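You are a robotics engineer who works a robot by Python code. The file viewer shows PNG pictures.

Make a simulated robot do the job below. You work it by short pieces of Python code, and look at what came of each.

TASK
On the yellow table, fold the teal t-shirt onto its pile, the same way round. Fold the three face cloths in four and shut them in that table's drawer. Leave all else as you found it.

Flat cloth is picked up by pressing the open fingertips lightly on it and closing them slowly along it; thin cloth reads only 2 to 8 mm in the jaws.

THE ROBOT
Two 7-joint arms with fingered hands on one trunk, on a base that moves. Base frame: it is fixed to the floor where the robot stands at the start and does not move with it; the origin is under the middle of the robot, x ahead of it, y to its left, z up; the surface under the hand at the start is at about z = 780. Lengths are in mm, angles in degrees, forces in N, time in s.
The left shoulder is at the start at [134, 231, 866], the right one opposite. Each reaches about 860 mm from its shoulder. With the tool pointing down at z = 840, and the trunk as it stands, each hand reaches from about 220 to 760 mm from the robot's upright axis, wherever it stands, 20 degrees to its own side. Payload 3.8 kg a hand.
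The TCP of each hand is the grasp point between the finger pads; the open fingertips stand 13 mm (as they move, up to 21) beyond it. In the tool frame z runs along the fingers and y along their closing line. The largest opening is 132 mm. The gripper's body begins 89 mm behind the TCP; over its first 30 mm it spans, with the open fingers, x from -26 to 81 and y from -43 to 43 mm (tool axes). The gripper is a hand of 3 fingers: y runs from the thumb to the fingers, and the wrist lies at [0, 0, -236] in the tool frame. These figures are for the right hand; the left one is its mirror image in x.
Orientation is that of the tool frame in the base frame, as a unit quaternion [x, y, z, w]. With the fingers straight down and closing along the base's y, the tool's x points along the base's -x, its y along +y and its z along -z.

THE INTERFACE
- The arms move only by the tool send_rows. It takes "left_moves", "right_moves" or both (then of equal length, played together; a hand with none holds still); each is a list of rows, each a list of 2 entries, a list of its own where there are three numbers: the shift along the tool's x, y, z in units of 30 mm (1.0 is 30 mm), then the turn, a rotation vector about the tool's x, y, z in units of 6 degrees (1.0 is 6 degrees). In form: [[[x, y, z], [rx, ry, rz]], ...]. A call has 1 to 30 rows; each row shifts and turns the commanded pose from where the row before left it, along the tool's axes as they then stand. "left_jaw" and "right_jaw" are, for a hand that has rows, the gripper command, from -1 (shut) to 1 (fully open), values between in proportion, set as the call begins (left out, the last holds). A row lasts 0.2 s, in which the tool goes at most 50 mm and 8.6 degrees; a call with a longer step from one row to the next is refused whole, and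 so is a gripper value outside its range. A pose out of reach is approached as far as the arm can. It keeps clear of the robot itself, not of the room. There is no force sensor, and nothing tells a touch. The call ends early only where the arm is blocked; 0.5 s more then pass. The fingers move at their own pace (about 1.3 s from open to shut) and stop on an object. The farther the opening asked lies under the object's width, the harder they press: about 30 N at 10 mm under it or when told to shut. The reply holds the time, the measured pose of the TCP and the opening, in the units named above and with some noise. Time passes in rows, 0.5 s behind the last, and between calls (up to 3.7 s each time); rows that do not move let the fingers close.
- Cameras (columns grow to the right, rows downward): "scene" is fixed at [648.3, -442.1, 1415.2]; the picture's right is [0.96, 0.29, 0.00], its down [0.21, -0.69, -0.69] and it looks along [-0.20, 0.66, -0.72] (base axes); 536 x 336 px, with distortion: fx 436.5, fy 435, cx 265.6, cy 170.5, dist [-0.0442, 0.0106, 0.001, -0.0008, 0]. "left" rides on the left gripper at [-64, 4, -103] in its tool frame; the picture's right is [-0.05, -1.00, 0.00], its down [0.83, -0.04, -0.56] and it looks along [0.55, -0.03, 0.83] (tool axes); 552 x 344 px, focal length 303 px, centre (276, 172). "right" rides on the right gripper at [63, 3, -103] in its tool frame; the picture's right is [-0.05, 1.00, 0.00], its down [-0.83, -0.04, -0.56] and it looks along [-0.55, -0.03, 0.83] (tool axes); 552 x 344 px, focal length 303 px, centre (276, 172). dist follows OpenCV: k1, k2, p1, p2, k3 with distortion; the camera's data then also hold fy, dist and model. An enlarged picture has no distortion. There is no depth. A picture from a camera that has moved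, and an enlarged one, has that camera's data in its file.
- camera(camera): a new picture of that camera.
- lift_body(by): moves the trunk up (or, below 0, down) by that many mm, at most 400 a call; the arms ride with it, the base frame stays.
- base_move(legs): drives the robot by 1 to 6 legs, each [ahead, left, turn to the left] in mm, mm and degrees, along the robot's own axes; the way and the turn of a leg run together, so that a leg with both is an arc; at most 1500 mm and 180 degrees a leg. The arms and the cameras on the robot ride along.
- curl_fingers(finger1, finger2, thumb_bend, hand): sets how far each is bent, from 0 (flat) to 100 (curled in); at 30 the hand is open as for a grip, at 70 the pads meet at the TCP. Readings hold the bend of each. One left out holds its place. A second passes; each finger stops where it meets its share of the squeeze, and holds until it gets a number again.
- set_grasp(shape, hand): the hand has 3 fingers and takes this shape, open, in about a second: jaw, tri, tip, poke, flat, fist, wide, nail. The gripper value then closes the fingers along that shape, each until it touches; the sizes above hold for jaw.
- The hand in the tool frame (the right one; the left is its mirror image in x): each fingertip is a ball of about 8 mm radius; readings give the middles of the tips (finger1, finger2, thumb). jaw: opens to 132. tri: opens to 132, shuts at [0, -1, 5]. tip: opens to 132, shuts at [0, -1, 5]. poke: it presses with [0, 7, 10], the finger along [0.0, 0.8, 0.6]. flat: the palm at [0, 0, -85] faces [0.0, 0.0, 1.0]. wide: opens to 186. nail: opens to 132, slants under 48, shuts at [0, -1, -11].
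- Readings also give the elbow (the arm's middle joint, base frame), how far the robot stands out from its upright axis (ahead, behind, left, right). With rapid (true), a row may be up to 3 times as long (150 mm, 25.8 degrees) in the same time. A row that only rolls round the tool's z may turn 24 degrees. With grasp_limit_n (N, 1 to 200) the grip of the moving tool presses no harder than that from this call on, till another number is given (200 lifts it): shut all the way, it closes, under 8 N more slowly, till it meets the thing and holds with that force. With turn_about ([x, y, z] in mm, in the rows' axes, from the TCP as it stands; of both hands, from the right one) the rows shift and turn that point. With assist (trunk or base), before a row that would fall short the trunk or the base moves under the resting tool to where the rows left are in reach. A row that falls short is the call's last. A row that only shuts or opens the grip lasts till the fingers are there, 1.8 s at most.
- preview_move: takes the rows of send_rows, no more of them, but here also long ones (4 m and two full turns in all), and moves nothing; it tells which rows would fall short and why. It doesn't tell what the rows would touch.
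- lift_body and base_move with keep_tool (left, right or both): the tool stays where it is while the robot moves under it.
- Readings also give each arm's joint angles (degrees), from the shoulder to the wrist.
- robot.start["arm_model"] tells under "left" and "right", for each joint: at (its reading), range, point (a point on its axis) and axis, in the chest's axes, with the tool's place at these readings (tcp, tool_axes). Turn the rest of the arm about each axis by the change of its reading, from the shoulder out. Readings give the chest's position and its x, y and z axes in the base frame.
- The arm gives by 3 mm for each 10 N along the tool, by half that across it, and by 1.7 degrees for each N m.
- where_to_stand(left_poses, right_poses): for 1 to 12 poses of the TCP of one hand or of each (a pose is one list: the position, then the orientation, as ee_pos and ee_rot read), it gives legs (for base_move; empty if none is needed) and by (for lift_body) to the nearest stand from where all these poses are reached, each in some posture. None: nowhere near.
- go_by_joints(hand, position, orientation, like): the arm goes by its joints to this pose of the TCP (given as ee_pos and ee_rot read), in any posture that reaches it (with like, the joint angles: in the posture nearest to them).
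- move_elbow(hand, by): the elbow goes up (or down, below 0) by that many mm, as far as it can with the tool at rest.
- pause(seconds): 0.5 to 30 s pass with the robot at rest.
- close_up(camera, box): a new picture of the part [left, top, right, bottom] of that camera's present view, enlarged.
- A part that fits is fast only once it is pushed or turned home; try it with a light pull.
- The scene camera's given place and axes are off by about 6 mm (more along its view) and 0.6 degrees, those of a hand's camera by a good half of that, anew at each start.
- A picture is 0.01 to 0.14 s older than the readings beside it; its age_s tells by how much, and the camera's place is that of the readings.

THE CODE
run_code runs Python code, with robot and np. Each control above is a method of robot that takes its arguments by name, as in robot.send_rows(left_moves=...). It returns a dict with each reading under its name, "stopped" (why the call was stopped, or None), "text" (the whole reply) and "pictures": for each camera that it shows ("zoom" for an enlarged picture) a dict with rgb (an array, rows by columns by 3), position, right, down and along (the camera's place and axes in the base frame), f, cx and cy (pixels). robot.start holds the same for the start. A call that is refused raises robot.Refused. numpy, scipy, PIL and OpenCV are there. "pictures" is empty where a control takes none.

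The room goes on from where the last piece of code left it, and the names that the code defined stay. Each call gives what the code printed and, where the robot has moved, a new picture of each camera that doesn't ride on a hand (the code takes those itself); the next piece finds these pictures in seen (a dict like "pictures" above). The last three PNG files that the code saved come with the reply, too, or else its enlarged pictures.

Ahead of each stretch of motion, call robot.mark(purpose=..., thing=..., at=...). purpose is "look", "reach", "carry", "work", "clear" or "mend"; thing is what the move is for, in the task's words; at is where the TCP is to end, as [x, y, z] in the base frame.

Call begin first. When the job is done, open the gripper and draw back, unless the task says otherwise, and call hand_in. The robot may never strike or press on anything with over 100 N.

Request:
begin()

```text
The code runs in /workdir/runs/start0.
t: 0.0
left_ee_pos: [402.1, 172.4, 942.8]
left_ee_rot: [-0.002, 1.0, -0.002, 0.002]
left_width: 131.8
left_shape: jaw
left_bend: [30.0, 30.0, 30.0]
left_fingertips: [[-12.4, 73.5, 4.6], [11.5, 74.1, 4.7], [0.0, -75.8, 5.1]]
left_joint angles: [166.9, 76.1, -72.2, 107.3, -46.7, 114.5, -11.1]
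left_elbow: [328.7, 425.8, 1036.1]
right_ee_pos: [397.9, -185.2, 900.9]
right_ee_rot: [0.0, 1.0, -0.003, 0.004]
right_width: 131.8
right_shape: jaw
right_bend: [30.0, 30.0, 30.0]
right_fingertips: [[11.8, 74.3, 4.7], [-11.9, 74.3, 5.6], [0.3, -75.3, 3.6]]
right_joint angles: [152.9, 78.6, -59.1, 115.5, 130.2, -115.0, -6.9]
right_elbow: [343.0, -442.2, 995.9]
trunk travel left (down, up): [-150.0, 332.0]
robot x, y, heading: [2.5, -0.4, -0.0]
stands out: [490.0, 300.0, 500.0, 510.0]
chest position: [89.7, -0.0, 853.7]
chest axes: [[0.7508, 0.0, -0.6605], [0.0, 1.0, 0.0], [0.6605, 0.0, 0.7508]]
at 0 s; pictures: scene
```

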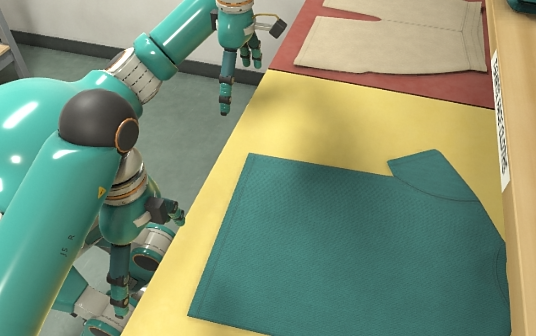

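```python
import numpy as np, json
from PIL import Image
s=robot.start
for k,v in s.items():
    if k!='pictures': print(k, ':', str(v)[:2500])
print({k:(v if k!='rgb' else v.shape) for k,v in s['pictures']['scene'].items()})
L=robot.camera(camera='left'); R=robot.camera(camera='right')
for n,p in (('left',L),('right',R)):
    pic=p['pictures'][n]
    print({k:(v if k!='rgb' else v.shape) for k,v in pic.items()})
    Image.fromarray(pic['rgb']).resize((1104,688),Image.LANCZOS).save(n+'.png')
Image.fromarray(s['pictures']['scene']['rgb']).resize((1072,672),Image.LANCZOS).save('scene.png')
```

```text
stopped : None
text : t: 0.0
left_ee_pos: [402.1, 172.4, 942.8]
left_ee_rot: [-0.002, 1.0, -0.002, 0.002]
left_width: 131.8
left_shape: jaw
left_bend: [30.0, 30.0, 30.0]
left_fingertips: [[-12.4, 73.5, 4.6], [11.5, 74.1, 4.7], [0.0, -75.8, 5.1]]
left_joint angles: [166.9, 76.1, -72.2, 107.3, -46.7, 114.5, -11.1]
left_elbow: [328.7, 425.8, 1036.1]
right_ee_pos: [397.9, -185.2, 900.9]
right_ee_rot: [0.0, 1.0, -0.003, 0.004]
right_width: 131.8
right_shape: jaw
right_bend: [30.0, 30.0, 30.0]
right_fingertips: [[11.8, 74.3, 4.7], [-11.9, 74.3, 5.6], [0.3, -75.3, 3.6]]
right_joint angles: [152.9, 78.6, -59.1, 115.5, 130.2, -115.0, -6.9]
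right_elbow: [343.0, -442.2, 995.9]
trunk travel left (down, up): [-150.0, 332.0]
robot x, y, heading: [2.5, -0.4, -0.0]
stands out: [490.0, 300.0, 500.0, 510.0]
chest position: [89.7, -0.0, 853.7]
chest axes: [[0.7508, 0.0, -0.6605], [0.0, 1.0, 0.0], [0.6605, 0.0, 0.7508]]
t : 0.0
left_ee_pos : [402.1, 172.4, 942.8]
left_ee_rot : [-0.002, 1.0, -0.002, 0.002]
left_width : 131.8
left_shape : jaw
left_bend : [30.0, 30.0, 30.0]
left_fingertips : [[-12.4, 73.5, 4.6], [11.5, 74.1, 4.7], [0.0, -75.8, 5.1]]
left_joint angles : [166.9, 76.1, -72.2, 107.3, -46.7, 114.5, -11.1]
left_elbow : [328.7, 425.8, 1036.1]
right_ee_pos : [397.9, -185.2, 900.9]
right_ee_rot : [0.0, 1.0, -0.003, 0.004]
right_width : 131.8
right_shape : jaw
right_bend : [30.0, 30.0, 30.0]
right_fingertips : [[11.8, 74.3, 4.7], [-11.9, 74.3, 5.6], [0.3, -75.3, 3.6]]
right_joint angles : [152.9, 78.6, -59.1, 115.5, 130.2, -115.0, -6.9]
right_elbow : [343.0, -442.2, 995.9]
trunk travel left (down, up) : [-150.0, 332.0]
robot x, y, heading : [2.5, -0.4, -0.0]
stands out : [490.0, 300.0, 500.0, 510.0]
chest position : [89.7, -0.0, 853.7]
chest axes : [[0.7508, 0.0, -0.6605], [0.0, 1.0, 0.0], [0.6605, 0.0, 0.7508]]
arm_model : {'left': {'at': [166.88, 76.15, -72.16, 107.3, -46.65, 114.54, -11.14], 'range': [[-66.0, 170.0], [-23.0, 147.0], [-147.0, 147.0], [2.0, 144.0], [-164.0, 164.0], [-115.0, 115.0], [-172.0, 172.0]], 'point': [[20.0, 173.9, 0.0], [24.6, 231.0, 38.5], [36.0, 295.8, 109.4], [59.0, 425.6, 294.9], [47.7, 353.4, 362.7], [18.8, 173.1, 450.0], [55.3, 173.0, 408.8]], 'axis': [[0.0, -0.9553, -0.2955], [-0.9739, -0.0671, 0.2169], [-0.1171, -0.6701, -0.733], [0.9866, -0.1627, -0.0089], [0.1429, 0.8907, -0.4315], [0.7341, 0.197, 0.6499], [-0.6633, 0.0027, 0.7484]], 'slides': [False, False, False, False, False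, False, False], 'tcp': [175.6, 172.5, 273.1], 'tool_axes': [[-0.7484, -0.0039, -0.6632], [-0.0011, 1.0, -0.0046], [0.6633, -0.0027, -0.7484]]}, 'right': {'at': [152.85, 78.55, -59.11, 115.51, 130.18, -114.98, -6.95], 'range': [[-66.0, 170.0], [-23.0, 147.0], [-147.0, 147.0], [2.0, 144.0], [-164.0, 164.0], [-115.0, 115.0], [-172.0, 172.0]], 'point': [[20.0, -173.9, 0.0], [29.3, -231.5, 36.8], [50.5, -300.4, 101.3], [96.5, -441.7, 273.8], [82.2, -366.3, 337.5], [42.5, -183.7, 415.0], [79.2, -184.0, 374.0]], 'axis': [[0.0, -0.9553, 0.2955], [0.8898, -0.1348, -0.4359], [0.2187, -0.7124, 0.6668], [-0.9692, -0.2378, 0.0638], [-0.1963, 0.9027, 0.383], [0.7389, -0.1206, 0.6629], [0.6671, -0.0068, -0.7449]], 'slides': [False, False, False, False, False, False, False], 'tcp': [200.1, -185.3, 238.9], 'tool_axes': [[-0.7449, -0.0004, -0.6671], [0.0042, 1.0, -0.0053], [0.6671, -0.0068, -0.7449]]}}
{'position': array([ 648.3, -442.1, 1415.2]), 'right': array([0.9557, 0.2944, 0.    ]), 'down': array([ 0.212 , -0.6881, -0.6939]), 'along': array([-0.2043,  0.6632, -0.7201]), 'f': 436.5, 'cx': 265.6, 'cy': 170.5, 'fy': 435.0, 'dist': array([-0.0442,  0.0106,  0.001 , -0.0008,  0.    ]), 'model': 'radial', 'age_s': 0.096, 'rgb': (336, 536, 3)}
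{'position': array([ 465.9,  176.8, 1046.1]), 'right': array([ 0.0552, -0.9985,  0.0034]), 'down': array([-0.8324, -0.0442,  0.5526]), 'along': array([-0.5516, -0.0334, -0.8335]), 'f': 303.1, 'cx': 276.0, 'cy': 172.0, 'age_s': 0.113, 'rgb': (344, 552, 3)}
{'position': array([ 333.9, -182.7, 1003.8]), 'right': array([ 0.052 ,  0.9987, -0.0069]), 'down': array([ 0.826 , -0.0391,  0.5624]), 'along': array([ 0.5613, -0.035 , -0.8269]), 'f': 303.1, 'cx': 276.0, 'cy': 172.0, 'age_s': 0.092, 'rgb': (344, 552, 3)}
at 0 s; pictures: left.png, right.png, scene.png
```

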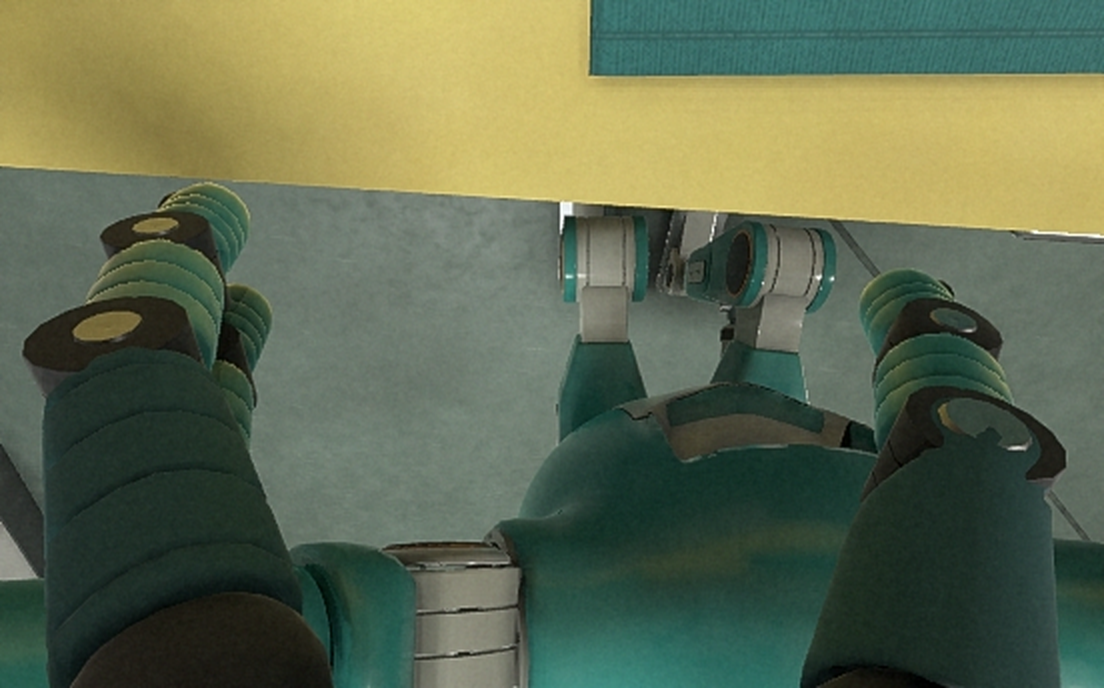

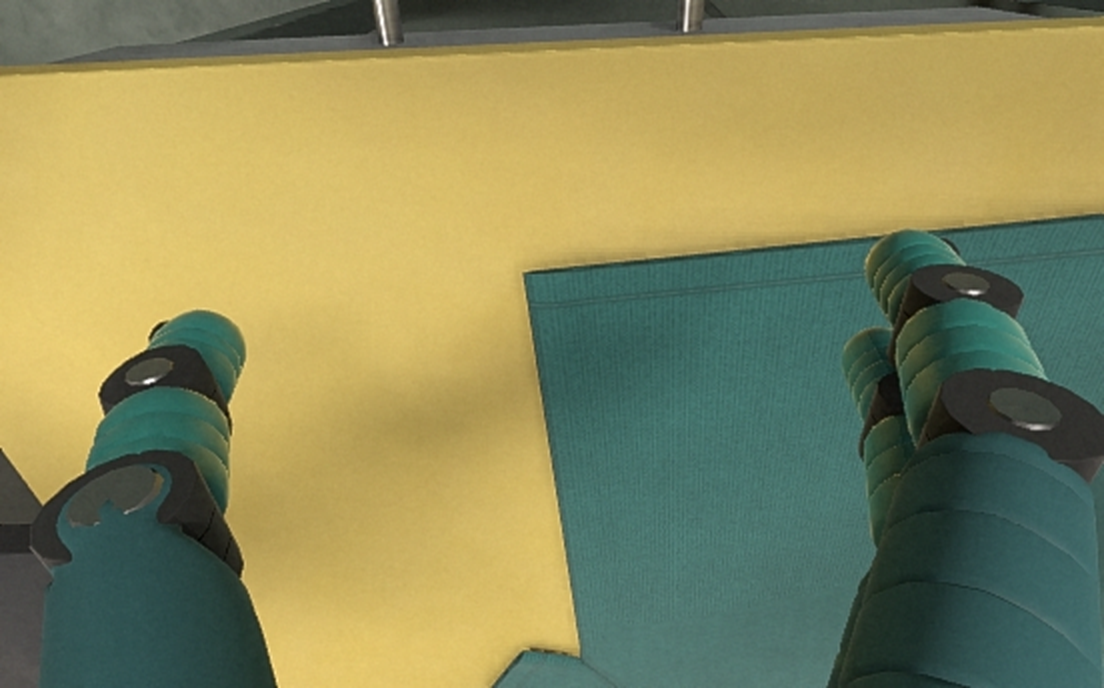

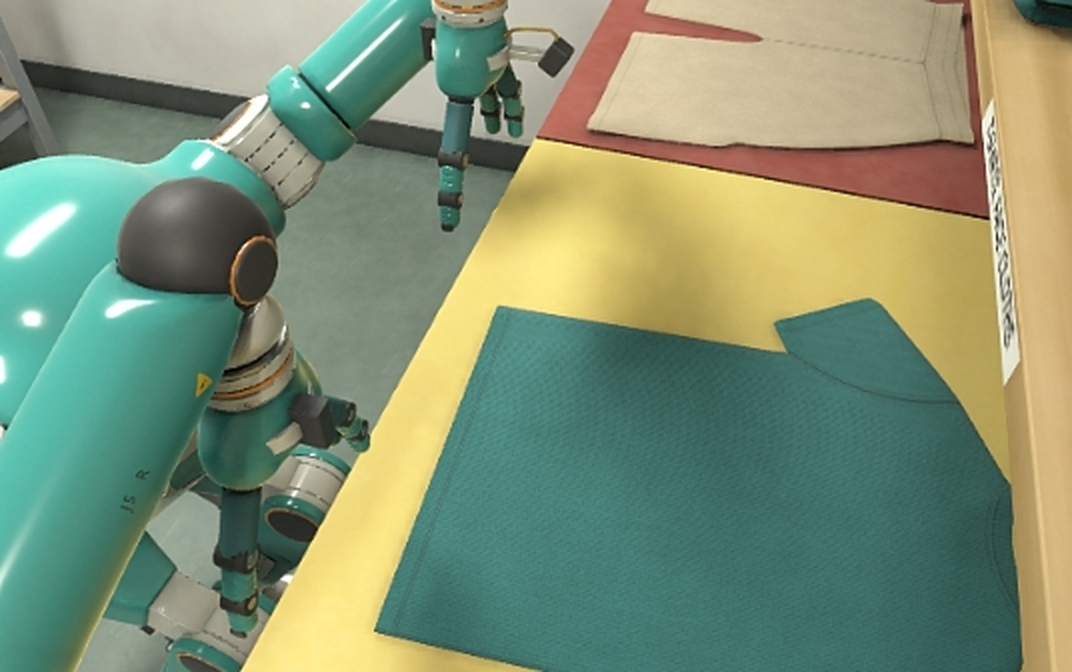

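```python
import cv2
from scipy.spatial.transform import Rotation as Rot, Slerp
def ray(p,u,v):
    fx=p['f']; fy=p.get('fy',fx)
    if 'dist' in p and p['dist'] is not None:
        K=np.array([[fx,0,p['cx']],[0,fy,p['cy']],[0,0,1.]])
        x,y=cv2.undistortPoints(np.array([[[u,v]]],float),K,np.array(p['dist'],float))[0,0]
    else:
        x=(u-p['cx'])/fx; y=(v-p['cy'])/fy
    d=np.array(p['right'])*x+np.array(p['down'])*y+np.array(p['along'])
    return np.array(p['position'],float), d/np.linalg.norm(d)
def onz(p,u,v,z=780):
    o,d=ray(p,u,v); return o+d*(z-o[2])/d[2]
def proj(p,P):
    P=np.atleast_2d(np.array(P,float))-np.array(p['position'])
    x=P@np.array(p['right']); y=P@np.array(p['down']); z=P@np.array(p['along'])
    x=x/z;y=y/z
    if 'dist' in p and p['dist'] is not None:
        k1,k2,p1,p2,k3=p['dist']; r2=x*x+y*y
        f=1+k1*r2+k2*r2**2+k3*r2**3
        x,y=x*f+2*p1*x*y+p2*(r2+2*x*x), y*f+p1*(r2+2*y*y)+2*p2*x*y
    return np.stack([p['cx']+p['f']*x,p['cy']+p.get('fy',p['f'])*y],1), z
def tri(obs):
    A=np.zeros((3,3));b=np.zeros(3)
    for p,u,v in obs:
        o,d=ray(p,u,v); M=np.eye(3)-np.outer(d,d); A+=M;b+=M@o
    X=np.linalg.solve(A,b)
    return X,[float(np.linalg.norm(np.cross(X-ray(p,u,v)[0],ray(p,u,v)[1]))) for p,u,v in obs]
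S0=s['pictures']['scene']; L0=L['pictures']['left']; R0=R['pictures']['right']
for n,(u,v) in dict(hemL=(498,307),hemR=(375,631),armpit=(790,352),slv1=(775,322),slv2=(872,298),sh=(957,400),neck=(1007,482),tabFL=(537,139),tabBL=(988,218),front=(245,671)).items():
    print(n,onz(S0,u/2,v/2).round(0))
print('L hem',onz(L0,590/2,75/2),'edge',onz(L0,0,83),onz(L0,551,117))
print('R hem',onz(R0,524/2,272/2),onz(R0,551,107),'edge',onz(R0,0,36),onz(R0,551,12), onz(R0,581/2,657/2))
print(tri([(S0,249,153.5),(L0,295,37.5)]),tri([(S0,187.5,315.5),(R0,262,136)]))
z=robot.close_up(camera='scene',box=[416,0,536,200]); Image.fromarray(z['pictures']['zoom']['rgb']).save('z1.png')
z=robot.close_up(camera='scene',box=[60,130,220,336]); Image.fromarray(z['pictures']['zoom']['rgb']).save('z2.png')
z=robot.close_up(camera='scene',box=[376,136,536,336]); Image.fromarray(z['pictures']['zoom']['rgb']).save('z3.png')
print({k:(v if k!='rgb' else v.shape) for k,v in z['pictures']['zoom'].items()})
```

```text
hemL [420. 180. 780.]
hemR [ 445. -189.  780.]
armpit [721. 205. 780.]
slv1 [702. 244. 780.]
slv2 [798. 312. 780.]
sh [881. 188. 780.]
neck [922. 101. 780.]
tabFL [367. 497. 780.]
tabBL [927. 498. 780.]
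front [ 365. -247.  780.]
L hem [421.79336512 157.9551965  780.        ] edge [370.67508986 413.58110829 780.        ] [365.69412679 -89.47752147 780.        ]
R hem [ 449.33278412 -201.86030408  780.        ] [435.11392469  23.67254391 780.        ] edge [ 363.79503761 -376.02604149  780.        ] [368.05335524  -6.09190568 780.        ] [ 746.72657214 -185.78980687  780.        ]
(array([426.43611236, 159.66258358, 800.95066529]), [1.1732924516916912, 1.1732924516917713]) (array([ 446.37628611, -197.22103718,  790.78980433]), [4.447637163444213, 4.447637163444138])
{'position': array([ 648.3, -442.1, 1415.2]), 'right': array([0.9557, 0.2944, 0.    ]), 'down': array([ 0.212 , -0.6881, -0.6939]), 'along': array([-0.2043,  0.6632, -0.7201]), 'f': 706.8, 'cx': 74.6, 'cy': 57.2, 'age_s': 0.096, 'rgb': (332, 536, 3)}
at 0 s; pictures: z1.png, z2.png, z3.png
```

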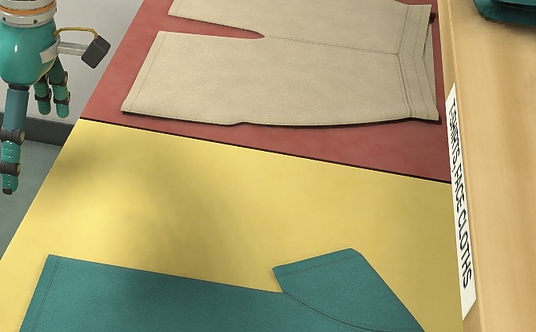

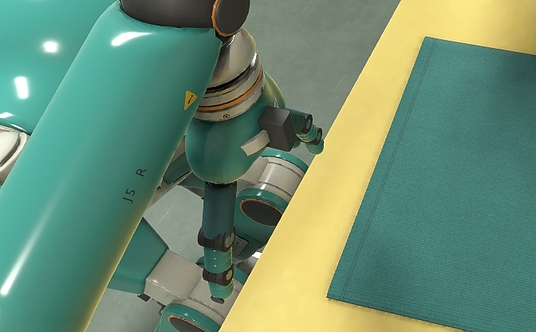

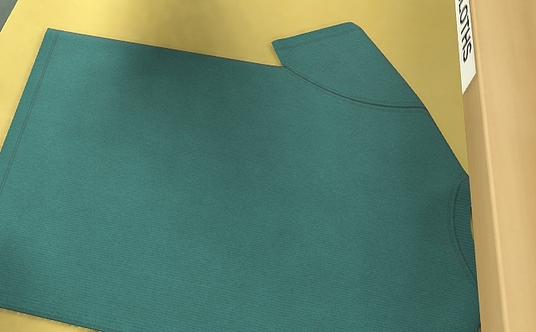

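```python
print(proj(S0,[[333.9,-182.7,1003.8],[465.9,176.8,1046.1],[397.9,-185.2-75,896],[402,172-75,938],[461,-182,1004]]))
z=robot.close_up(camera='scene',box=[446,0,536,56]); Image.fromarray(z['pictures']['zoom']['rgb']).resize((1072,672),Image.LANCZOS).save('z1.png')
z=robot.close_up(camera='scene',box=[380,40,536,200]); Image.fromarray(z['pictures']['zoom']['rgb']).resize((1072,672),Image.LANCZOS).save('z2.png')
z=robot.close_up(camera='right',box=[100,0,420,60]); Image.fromarray(z['pictures']['zoom']['rgb']).resize((1072,672),Image.LANCZOS).save('z3.png')
```

```text
(array([[ 83.10659625, 203.29238853],
       [270.37287596,  44.02030793],
       [118.15843634, 314.50321887],
       [221.10597071, 117.29624727],
       [177.54257165, 227.61299642]]), array([532.51514, 713.50771, 545.66872, 751.48193, 506.86883]))
at 0 s; pictures: z1.png, z2.png, z3.png
```

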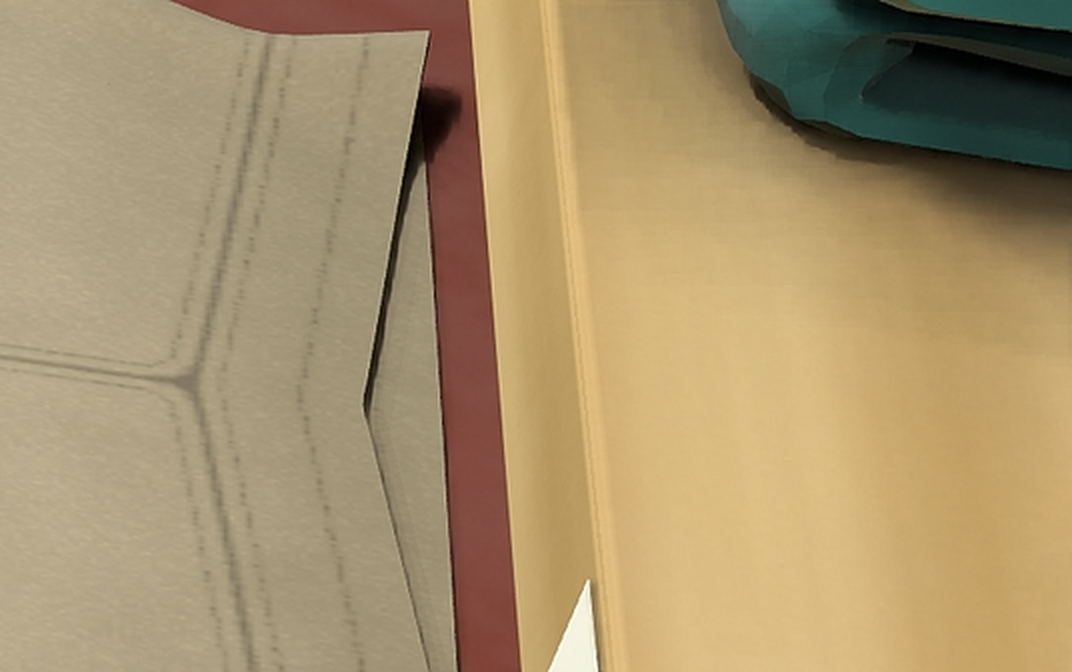

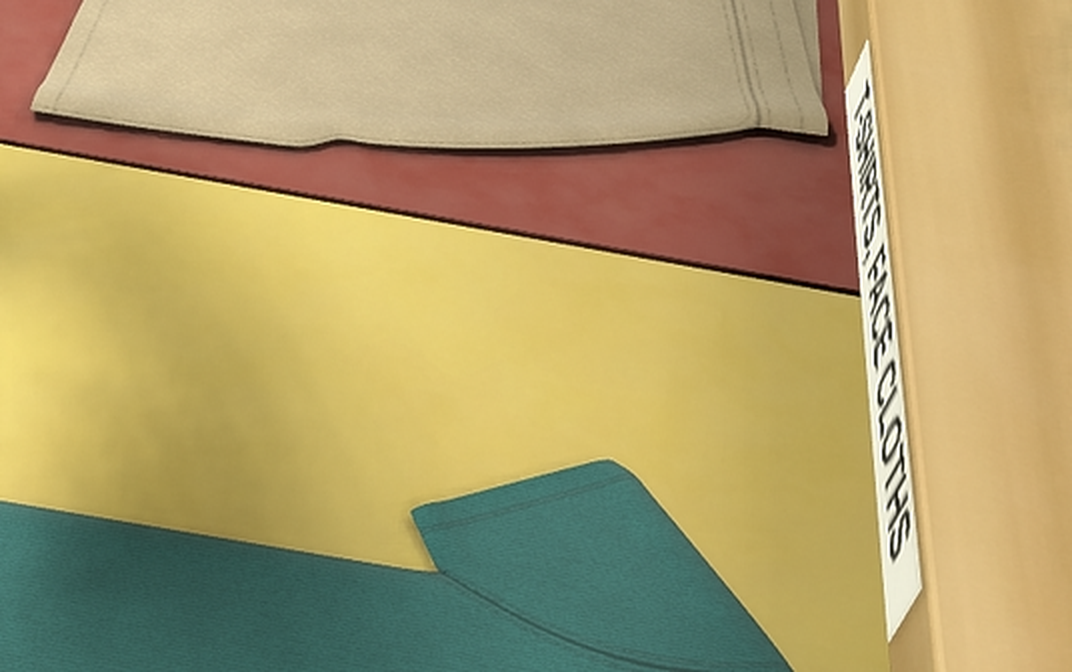

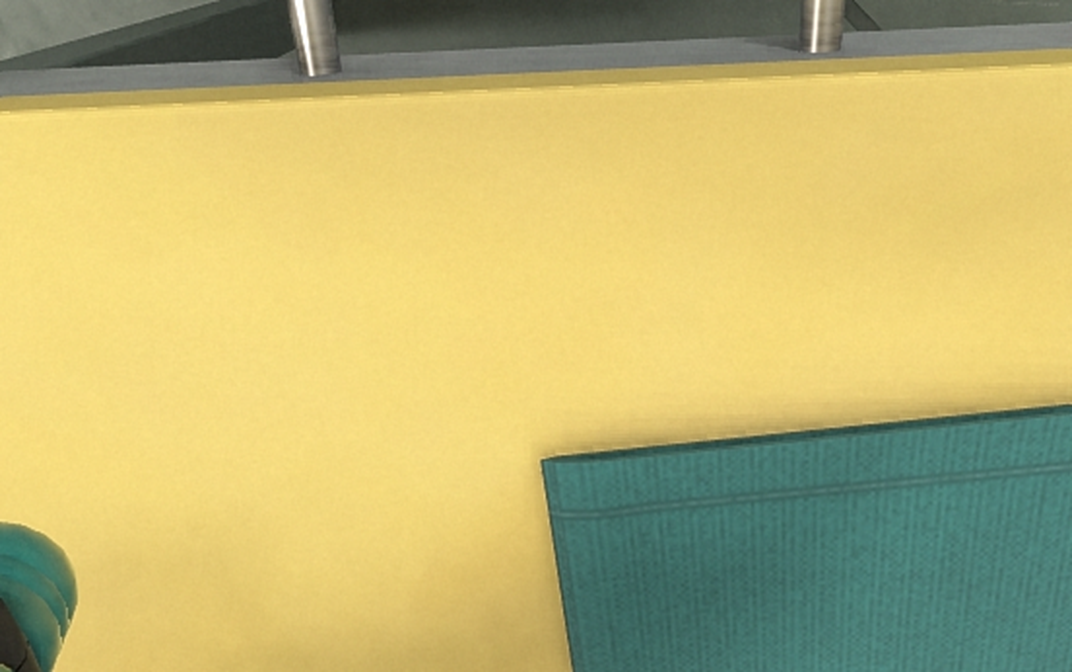

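```python
import pickle, os
np.set_printoptions(suppress=True, precision=1, linewidth=150)
ST={'r':s}
def Rq(q): return Rot.from_quat(q)
CMD={h:(np.array(s[h+'_ee_pos'],float),Rq(s[h+'_ee_rot'])) for h in ('left','right')}
DOWN=Rot.from_quat([0,1,0,0])
def ori(yaw=0,pitch=0,roll=0):
    # yaw about base z; pitch>0: fingers lean toward +x (before yaw); roll>0: fingers lean toward +y
    return Rot.from_euler('z',yaw,degrees=True)*Rot.from_euler('y',-pitch,degrees=True)*Rot.from_euler('x',roll,degrees=True)*DOWN
def meas(h): 
    r=ST['r']; return np.array(r[h+'_ee_pos'],float),Rq(r[h+'_ee_rot'])
def rows_from(p0,R0,poses):
    rows=[]
    for p,Rn in poses:
        d=R0.inv().apply(np.array(p,float)-p0); rv=(R0.inv()*Rn).as_rotvec(degrees=True)
        rows.append([(d/30).tolist(),(rv/6).tolist()]); p0=np.array(p,float);R0=Rn
    return rows
def seg(a,b,n):
    sl=Slerp([0,1],Rot.concatenate([a[1],b[1]]))
    return [(np.array(a[0],float)+(np.array(b[0],float)-a[0])*(i+1)/n, sl((i+1)/n)) for i in range(n)]
def nsteps(a,b,v=40,w=7.5):
    return max(1,int(np.ceil(max(np.linalg.norm(np.array(b[0])-a[0])/v,(a[1].inv()*b[1]).magnitude()*57.2958/w)-1e-6)))
def show(r,keys=('left','right')):
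    print('t',r['t'],'stopped',r['stopped'],'base',r['robot x, y, heading'],'chest',r['chest position'],'trunk',r['trunk travel left (down, up)'])
    for h in keys:
        p,Rm=np.array(r[h+'_ee_pos']),Rq(r[h+'_ee_rot'])
        print(' ',h,p,'z',Rm.apply([0,0,1]).round(2).tolist(),'y',Rm.apply([0,1,0]).round(2).tolist(),'w',r[h+'_width'],'err',(p-CMD[h][0]).round(1),round((CMD[h][1].inv()*Rm).magnitude()*57.3,1),'J',r[h+'_joint angles'],'elb',r[h+'_elbow'])
def pv(h,poses):
    r=robot.preview_move(**{h+'_moves':rows_from(*CMD[h],poses)}); return r['text']
tgt=(np.array([420,-340,1070.]),ori(-25,22))
print(pv('right',seg(CMD['right'],tgt,nsteps(CMD['right'],tgt))))
tgt=(np.array([440,-340,1120.]),ori(-25,30))
print(pv('right',seg(CMD['right'],tgt,nsteps(CMD['right'],tgt))))
```

```text
right hand would fall short: row 2, 3, 4, 5, 6 (row 2: joint 1, 6 at its end (1 is at the shoulder); short by 29.0 mm and 4.0 degrees; another posture of the arm reaches the last pose; with assist the robot looks for a place from which the rows are in reach)
right fingertips at the last pose, as now bent (base frame): [[443.0, -269.0, 1061.0], [463.0, -278.0, 1070.0], [390.0, -408.0, 1067.0]]
right hand would fall short: row 2, 3, 4, 5, 6, 7 (row 2: joint 1, 6 at its end (1 is at the shoulder); short by 30.0 mm and 4.0 degrees; the last pose is in reach with the trunk moved by 50.0 mm; with assist the robot looks for a place from which the rows are in reach)
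right fingertips at the last pose, as now bent (base frame): [[464.0, -270.0, 1110.0], [483.0, -278.0, 1122.0], [410.0, -409.0, 1117.0]]
at 0 s; pictures: scene
```

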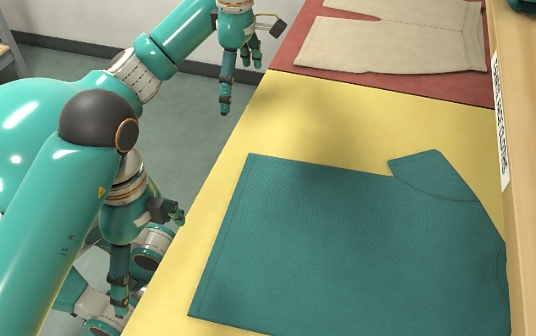

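```python
AM=s['arm_model']
def fk_chest(h,q,jac=False):
    m=AM[h]; R=np.eye(3); t=np.zeros(3); pts=[];axs=[]
    for i in range(7):
        a=np.array(m['axis'][i]);a=a/np.linalg.norm(a); p=np.array(m['point'][i])
        pts.append(R@p+t); axs.append(R@a)
        Ri=Rot.from_rotvec(a*np.radians(q[i]-m['at'][i])).as_matrix()
        t=R@(p-Ri@p)+t; R=R@Ri
    P=R@np.array(m['tcp'])+t; A=R@np.array(m['tool_axes']).T
    return P,A,np.array(pts),np.array(axs)
def chest(r=None):
    r=r or ST['r']; return np.array(r['chest position'],float),np.array(r['chest axes'],float).T
def fk(h,q,ch=None):
    c,C=ch or chest(); P,A,pts,axs=fk_chest(h,q)
    return C@P+c,C@A,pts@C.T+c,axs@C.T
for h in ('left','right'):
    P,A,pts,axs=fk(h,s[h+'_joint angles']); print(P,A.round(2).tolist()); print(pts)
def pose7(p,Rm): return [float(x) for x in p]+Rm.as_quat().tolist()
for poses in ([pose7([450,-200,790],ori(0)),pose7([450,-200,1000],ori(0))],[pose7([880,-200,790],ori(0,20)),pose7([450,-200,790],ori(0))],[pose7([880,-200,790],ori(0,0))],[pose7([440,-340,1150],ori(-25,20))]):
    print(robot.where_to_stand(right_poses=poses)['text'])
```

```text
[402.1 172.2 942.7] [[-1.0, -0.0, 0.0], [-0.0, 1.0, -0.0], [-0.0, -0.0, -1.0]]
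[[ 104.7  173.9  840.5]
 [ 133.6  231.   866.4]
 [ 189.   295.7  912.1]
 [ 328.9  425.4 1036.3]
 [ 365.2  353.1 1094.6]
 [ 401.1  172.7 1179. ]
 [ 401.3  172.6 1124. ]]
[ 397.6 -185.5  901.3] [[-1.0, 0.0, 0.01], [0.0, 1.0, -0.01], [-0.01, -0.01, -1.0]]
[[ 104.7 -173.9  840.5]
 [ 136.  -231.5  862. ]
 [ 194.4 -300.5  896.4]
 [ 342.7 -441.9  995.6]
 [ 374.1 -366.6 1053. ]
 [ 395.5 -184.  1137.6]
 [ 396.  -184.3 1082.5]]
legs: []
by: 100.0
legs: [[150.0, 150.0, 0.0], [0.0, 0.0, 15.0]]
by: 0.0
legs: [[225.0, 0.0, 0.0], [0.0, 0.0, 30.0]]
by: 200.0
legs: []
by: 100.0
at 0 s; pictures: scene
```

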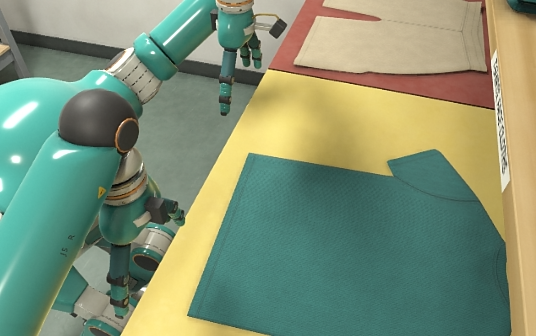

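```python
def sync(r,hands=('left','right')):
    ST['r']=r
    for h in hands: CMD[h]=meas(h)
PICS={}
def snap(cam,name=None,scale=2,save=True):
    r=robot.camera(camera=cam); p=r['pictures'][cam]; name=name or cam
    PICS[name]=p
    if save:
        im=Image.fromarray(p['rgb']); im.resize((im.width*scale,im.height*scale),Image.LANCZOS).save(name+'.png')
    return p
def zoom(cam,box,name='zoom',scale=2):
    r=robot.close_up(camera=cam,box=[int(b) for b in box]); p=r['pictures']['zoom']; PICS[name]=p
    im=Image.fromarray(p['rgb']); im.resize((im.width*scale,im.height*scale),Image.LANCZOS).save(name+'.png'); return p
robot.mark(purpose='look',thing='the pile and the face cloths on the yellow table',at=[398,-185,1100])
r=robot.lift_body(by=200); sync(r); show(r); print(r['chest axes'],r['stands out'])
R1=snap('right','R1'); L1=snap('left','L1'); S1=snap('scene','S1')
```

```text
t 3.5 stopped None base [2.5, -0.4, -0.0] chest [46.6, 0.1, 1049.3] trunk [-350.0, 132.0]
  left [ 401.8  172.7 1142.3] z [0.0, -0.0, -1.0] y [-0.0, 1.0, -0.0] w 131.8 err [0. 0. 0.] 0.0 J [148.6, 72.1, -69.0, 100.0, -52.0, 115.0, -18.0] elb [297.9, 415.0, 1235.0]
  right [ 398.1 -185.5 1100.2] z [0.01, -0.01, -1.0] y [-0.0, 1.0, -0.01] w 131.8 err [0. 0. 0.] 0.0 J [136.6, 74.2, -58.6, 108.0, 124.5, -115.2, -14.5] elb [309.1, -432.9, 1197.0]
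[[0.8743, 0.0, -0.4854], [0.0, 1.0, 0.0], [0.4854, 0.0, 0.8743]] [490.0, 280.0, 490.0, 500.0]
at 4 s; pictures: scene, R1.png, L1.png, S1.png
```

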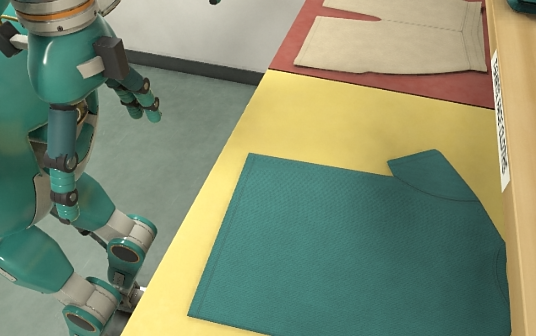

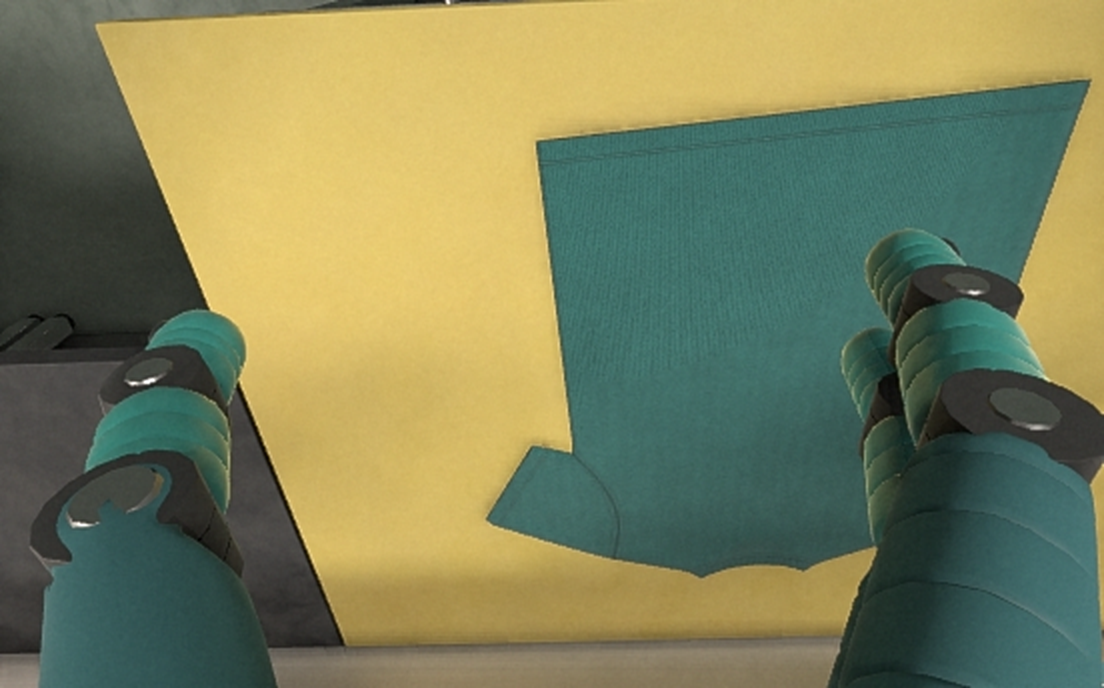

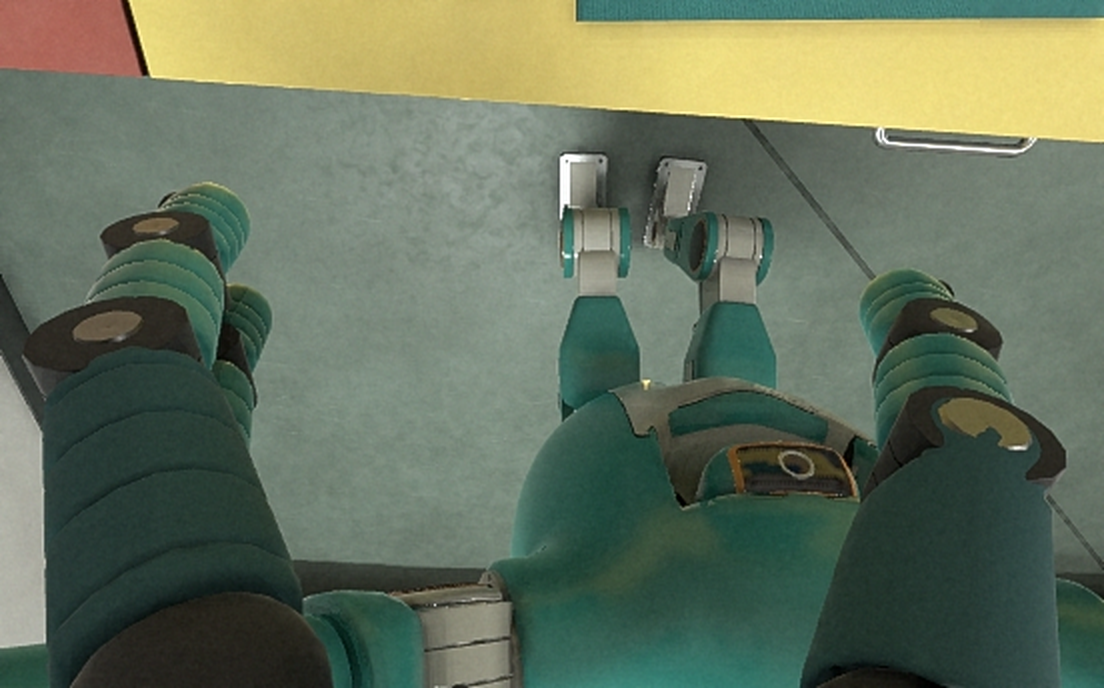

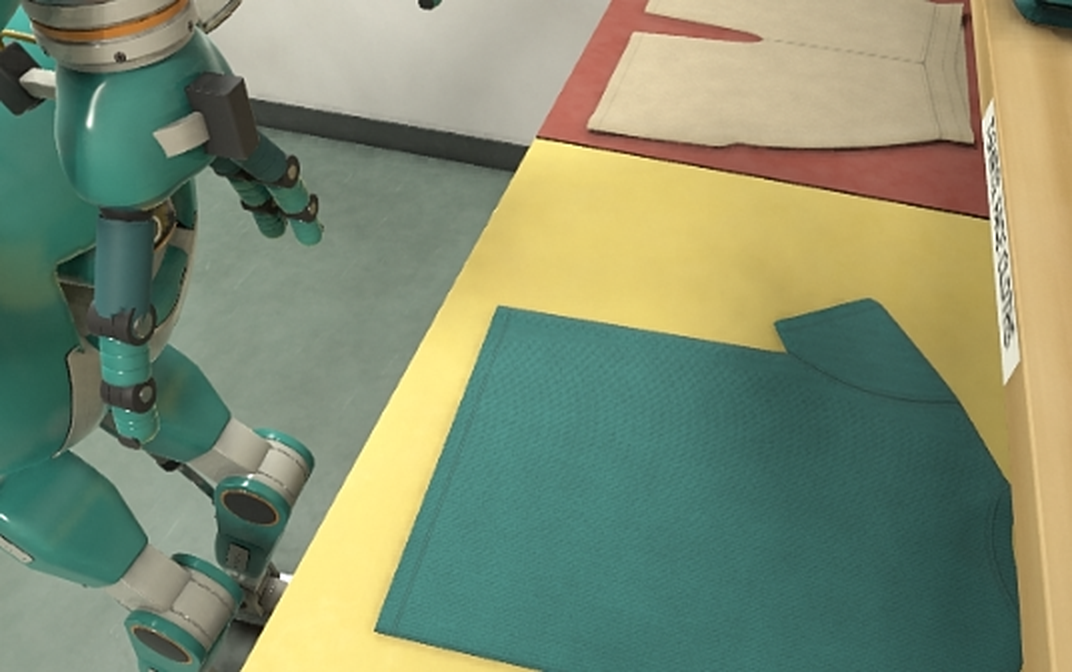

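```python
for n,(u,v) in dict(hemR=(537,142),hemL=(1090,80),armR=(573,452),slvR1=(531,447),slvR2=(486,519),shR=(615,557),neckR=(702,577),neckL=(805,570),neckM=(760,564),tabFR=(96,24),tabBR=(345,645),tabB=(840,638)).items():
    print(n,onz(R1,u/2,v/2,783).round(0))
for tgt in [(np.array([450,-150,1330.]),ori(0,38)),(np.array([450,-185,1300.]),ori(0,40)),(np.array([480,-185,1300.]),ori(0,45))]:
    print(pv('right',seg(CMD['right'],tgt,nsteps(CMD['right'],tgt))))
```

```text
hemR [ 451. -203.  783.]
hemL [429. 154. 783.]
armR [ 742. -187.  783.]
slvR1 [ 734. -227.  783.]
slvR2 [ 834. -281.  783.]
shR [ 902. -146.  783.]
neckR [941. -48. 783.]
neckL [933.  64. 783.]
neckM [920.  13. 783.]
tabFR [ 366. -472.  783.]
tabBR [1065. -486.  783.]
tabB [1071.  132.  783.]
every row is in reach
right fingertips at the last pose, as now bent (base frame): [[443.0, -76.0, 1320.0], [462.0, -76.0, 1335.0], [452.0, -225.0, 1328.0]]
every row is in reach
right fingertips at the last pose, as now bent (base frame): [[443.0, -111.0, 1289.0], [462.0, -111.0, 1305.0], [452.0, -260.0, 1298.0]]
every row is in reach
right fingertips at the last pose, as now bent (base frame): [[474.0, -111.0, 1289.0], [491.0, -111.0, 1306.0], [482.0, -260.0, 1298.0]]
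at 4 s; pictures: scene
```

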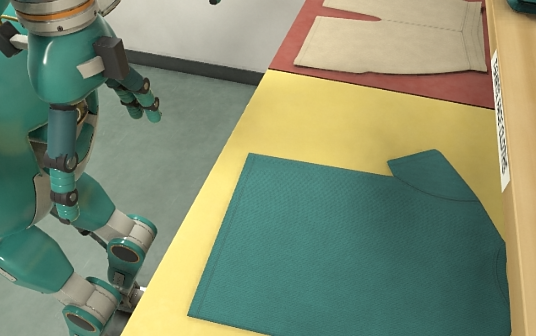

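```python
LOG=[]
def send(left=None,right=None,lj=None,rj=None,quiet=False,**kw):
    a={}
    if left is not None and right is not None:
        n=max(len(left),len(right)); left=left+[left[-1]]*(n-len(left)); right=right+[right[-1]]*(n-len(right))
    if left is not None:
        a['left_moves']=rows_from(*CMD['left'],left)
        if lj is not None: a['left_jaw']=float(lj)
    if right is not None:
        a['right_moves']=rows_from(*CMD['right'],right)
        if rj is not None: a['right_jaw']=float(rj)
    r=robot.send_rows(**a,**kw); ST['r']=r; LOG.append(r)
    if left is not None: CMD['left']=(np.array(left[-1][0],float),left[-1][1])
    if right is not None: CMD['right']=(np.array(right[-1][0],float),right[-1][1])
    if not quiet: show(r,[h for h,x in (('left',left),('right',right)) if x is not None])
    if r['stopped']:
        print('STOPPED',r['text'][:600]); sync(r,[h for h,x in (('left',left),('right',right)) if x is not None])
    return r
def line(h,p,Rm=None,v=40,w=7.5,start=None):
    a=start or CMD[h]; b=(np.array(p,float),Rm if Rm is not None else a[1]); return seg(a,b,nsteps(a,b,v,w))
robot.mark(purpose='look',thing='the pile and the face cloths on the shelf',at=[450,-150,1330])
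r=send(right=line('right',[450,-150,1330],ori(0,38)))
print(r['text'])
R2=snap('right','R2')
```

```text
t 5.2 stopped None base [2.5, -0.4, -0.0] chest [46.6, -0.1, 1048.2] trunk [-350.0, 132.0]
  right [ 449.2 -149.7 1330.7] z [0.62, 0.0, -0.79] y [-0.0, 1.0, -0.0] w 131.8 err [-0.8  0.3  0.7] 0.1 J [170.5, 63.4, -70.2, 83.3, 101.6, -114.9, -31.4] elb [255.8, -363.1, 1313.1]
t: 5.2
left_ee_pos: [401.7, 172.7, 1142.6]
left_ee_rot: [-0.002, 1.0, -0.002, 0.002]
left_width: 131.8
left_shape: jaw
left_bend: [30.0, 30.0, 30.0]
left_fingertips: [[-12.4, 73.5, 4.6], [11.5, 74.1, 4.7], [0.0, -75.8, 5.1]]
left_joint angles: [148.9, 72.1, -68.9, 99.8, -51.9, 115.2, -17.9]
left_elbow: [298.0, 414.0, 1233.9]
right_ee_pos: [449.2, -149.7, 1330.7]
right_ee_rot: [-0.001, 0.945, 0.0, 0.326]
right_width: 131.8
right_shape: jaw
right_bend: [30.0, 30.0, 30.0]
right_fingertips: [[11.8, 74.3, 4.7], [-11.9, 74.3, 5.6], [0.3, -75.3, 3.6]]
right_joint angles: [170.5, 63.4, -70.2, 83.3, 101.6, -114.9, -31.4]
right_elbow: [255.8, -363.1, 1313.1]
right joints allow a turn about the tool's z of: [200.0, -140.0]
trunk travel left (down, up): [-350.0, 132.0]
robot x, y, heading: [2.5, -0.4, -0.0]
stands out: [490.0, 280.0, 490.0, 440.0]
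chest position: [46.6, -0.1, 1048.2]
chest axes: [[0.8735, 0.0, -0.4868], [0.0, 1.0, 0.0], [0.4868, 0.0, 0.8735]]
at 5 s; pictures: scene, R2.png
```

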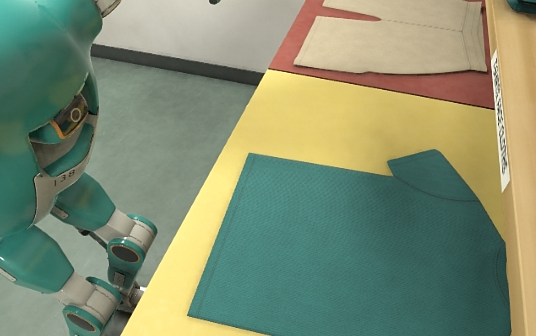

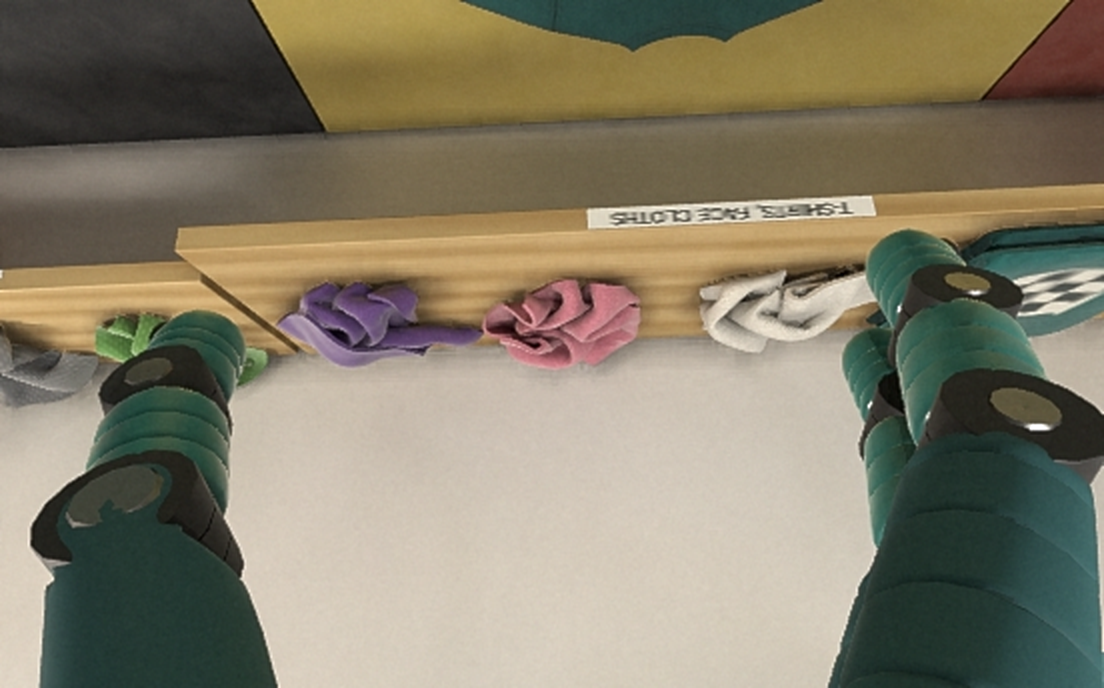

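```python
def zoomr(cam,box,name,scale=2):
    p=zoom(cam,box,name,scale); Image.open(name+'.png').rotate(180).save(name+'.png'); return p
Z2a=zoomr('right',[412,85,552,185],'Z2a'); Z2b=zoomr('right',[125,105,335,205],'Z2b'); Z2c=zoomr('right',[280,85,460,195],'Z2c')
# shelf height from label corners
print(tri([(S1,991/2,101/2),(R2,874/2,196/2)]))
print(tri([(S1,1005/2,383/2),(R2,587/2,208/2)]))
print(tri([(S1,1019/2,360/2),(R2,588/2,229/2)]))
print(tri([(R1,702/2,577/2),(R2,633/2,50/2)]), tri([(R1,805/2,570/2),(R2,725/2,41/2)]), tri([(R1,345/2,645/2),(R2,326/2,132/2)]))
```

```text
(array([ 781.5,  110.1, 1119.3]), [9.232412078070736, 9.232412078070768])
(array([ 780.1, -126.5, 1111.3]), [2.7048399022534007, 2.704839902253455])
(array([ 780.2, -127.3, 1129.6]), [1.3782241941770874, 1.3782241941771474])
(array([967.1, -45.5, 766.4]), [2.917091598711638, 2.917091598711787]) (array([961.1,  72.5, 765.1]), [3.5239205013471935, 3.5239205013470856]) (array([1107.6, -505.8,  758.6]), [1.9045339075744714, 1.904533907574508])
at 5 s; pictures: Z2a.png, Z2b.png, Z2c.png
```

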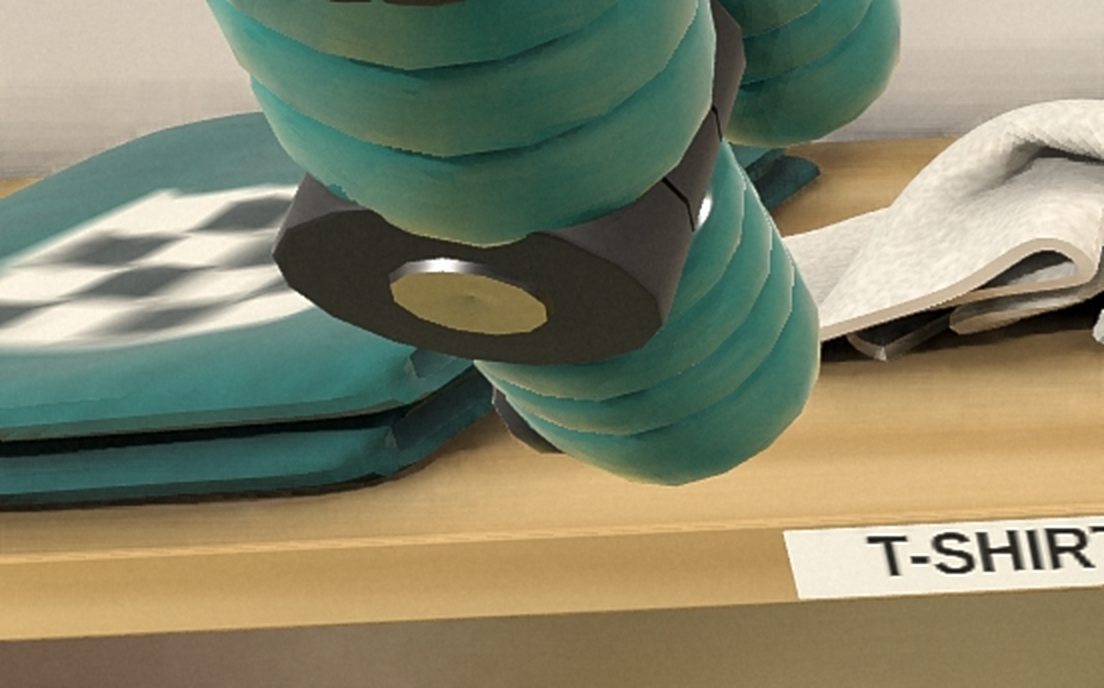

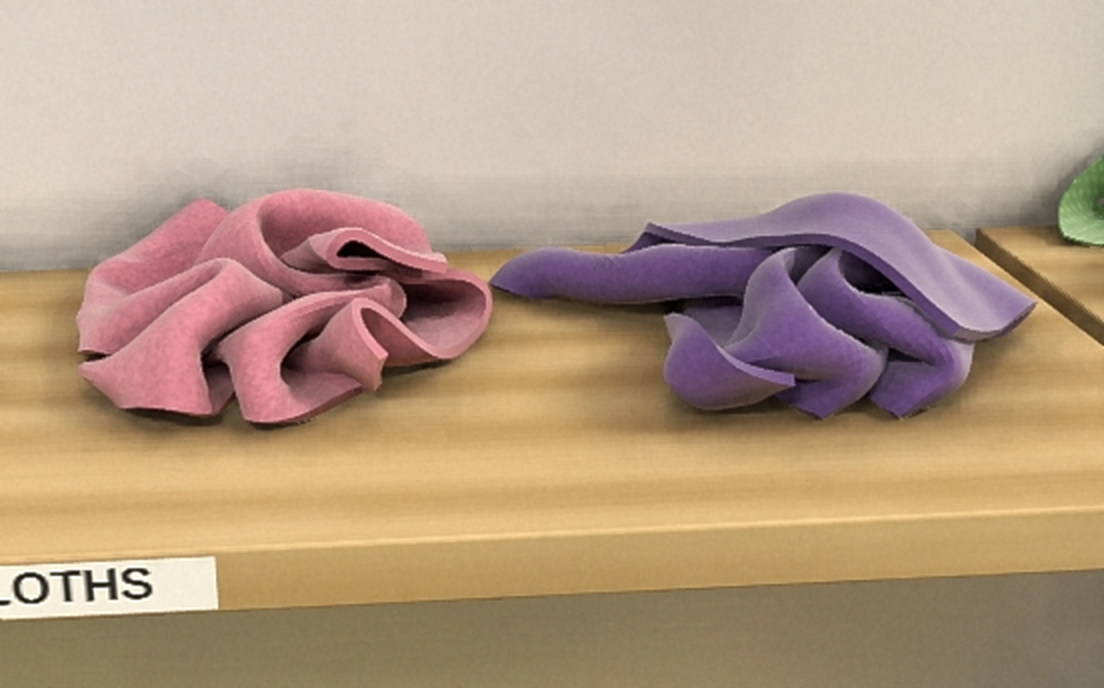

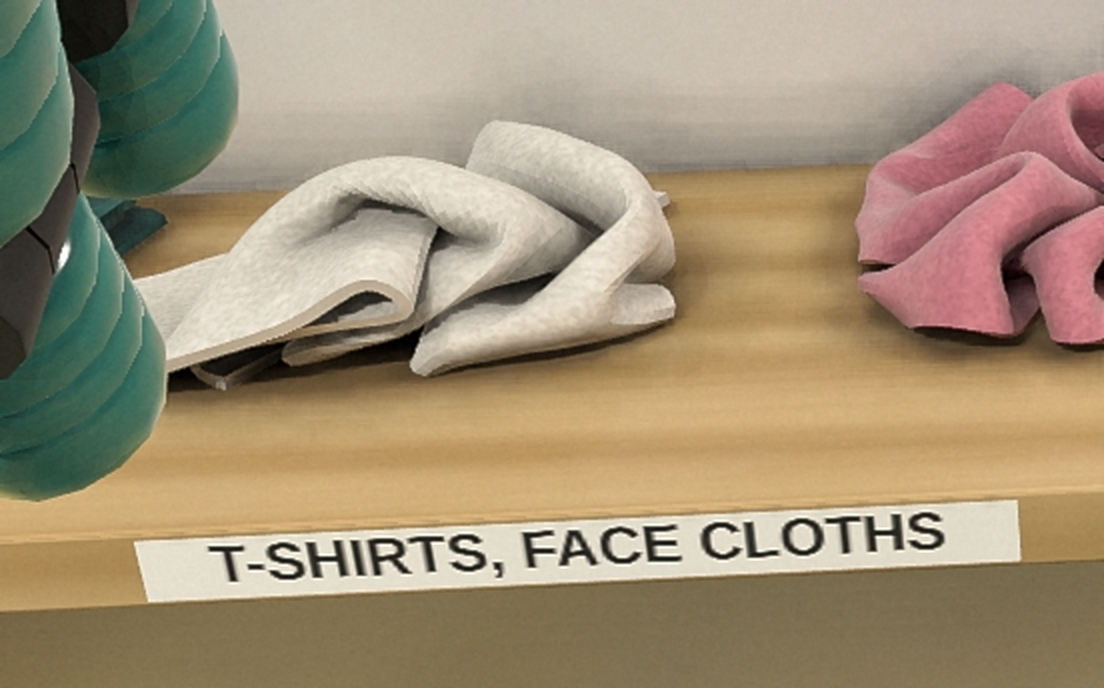

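```python
for tgt in [([660,310,1400],ori(0,72)),([640,300,1380],ori(0,72))]:
    print(pv('left',line('left',*tgt)))
```

```text
every row is in reach
left fingertips at the last pose, as now bent (base frame): [[669.0, 383.0, 1411.0], [661.0, 384.0, 1388.0], [664.0, 234.0, 1399.0]]
every row is in reach
left fingertips at the last pose, as now bent (base frame): [[649.0, 374.0, 1391.0], [641.0, 374.0, 1368.0], [644.0, 225.0, 1379.0]]
at 5 s; pictures: scene
```

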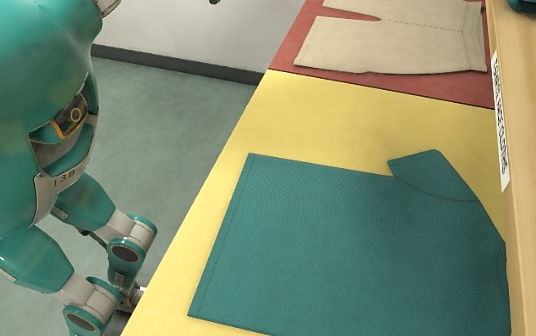

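```python
robot.mark(purpose='look',thing='the pile of t-shirts',at=[660,310,1400])
r=send(left=line('left',[660,310,1400],ori(0,72)))
L2=snap('left','L2'); R2b=snap('right','R2b',save=False)
```

```text
t 7.6 stopped None base [2.5, -0.4, -0.0] chest [46.7, -0.2, 1048.3] trunk [-350.0, 132.0]
  left [ 659.9  309.9 1400.8] z [0.95, -0.0, -0.31] y [0.0, 1.0, 0.0] w 131.8 err [-0.1 -0.1  0.8] 0.3 J [154.1, 74.7, -67.4, 70.6, -108.1, 76.3, -61.4] elb [276.9, 423.9, 1247.9]
at 8 s; pictures: scene, L2.png
```

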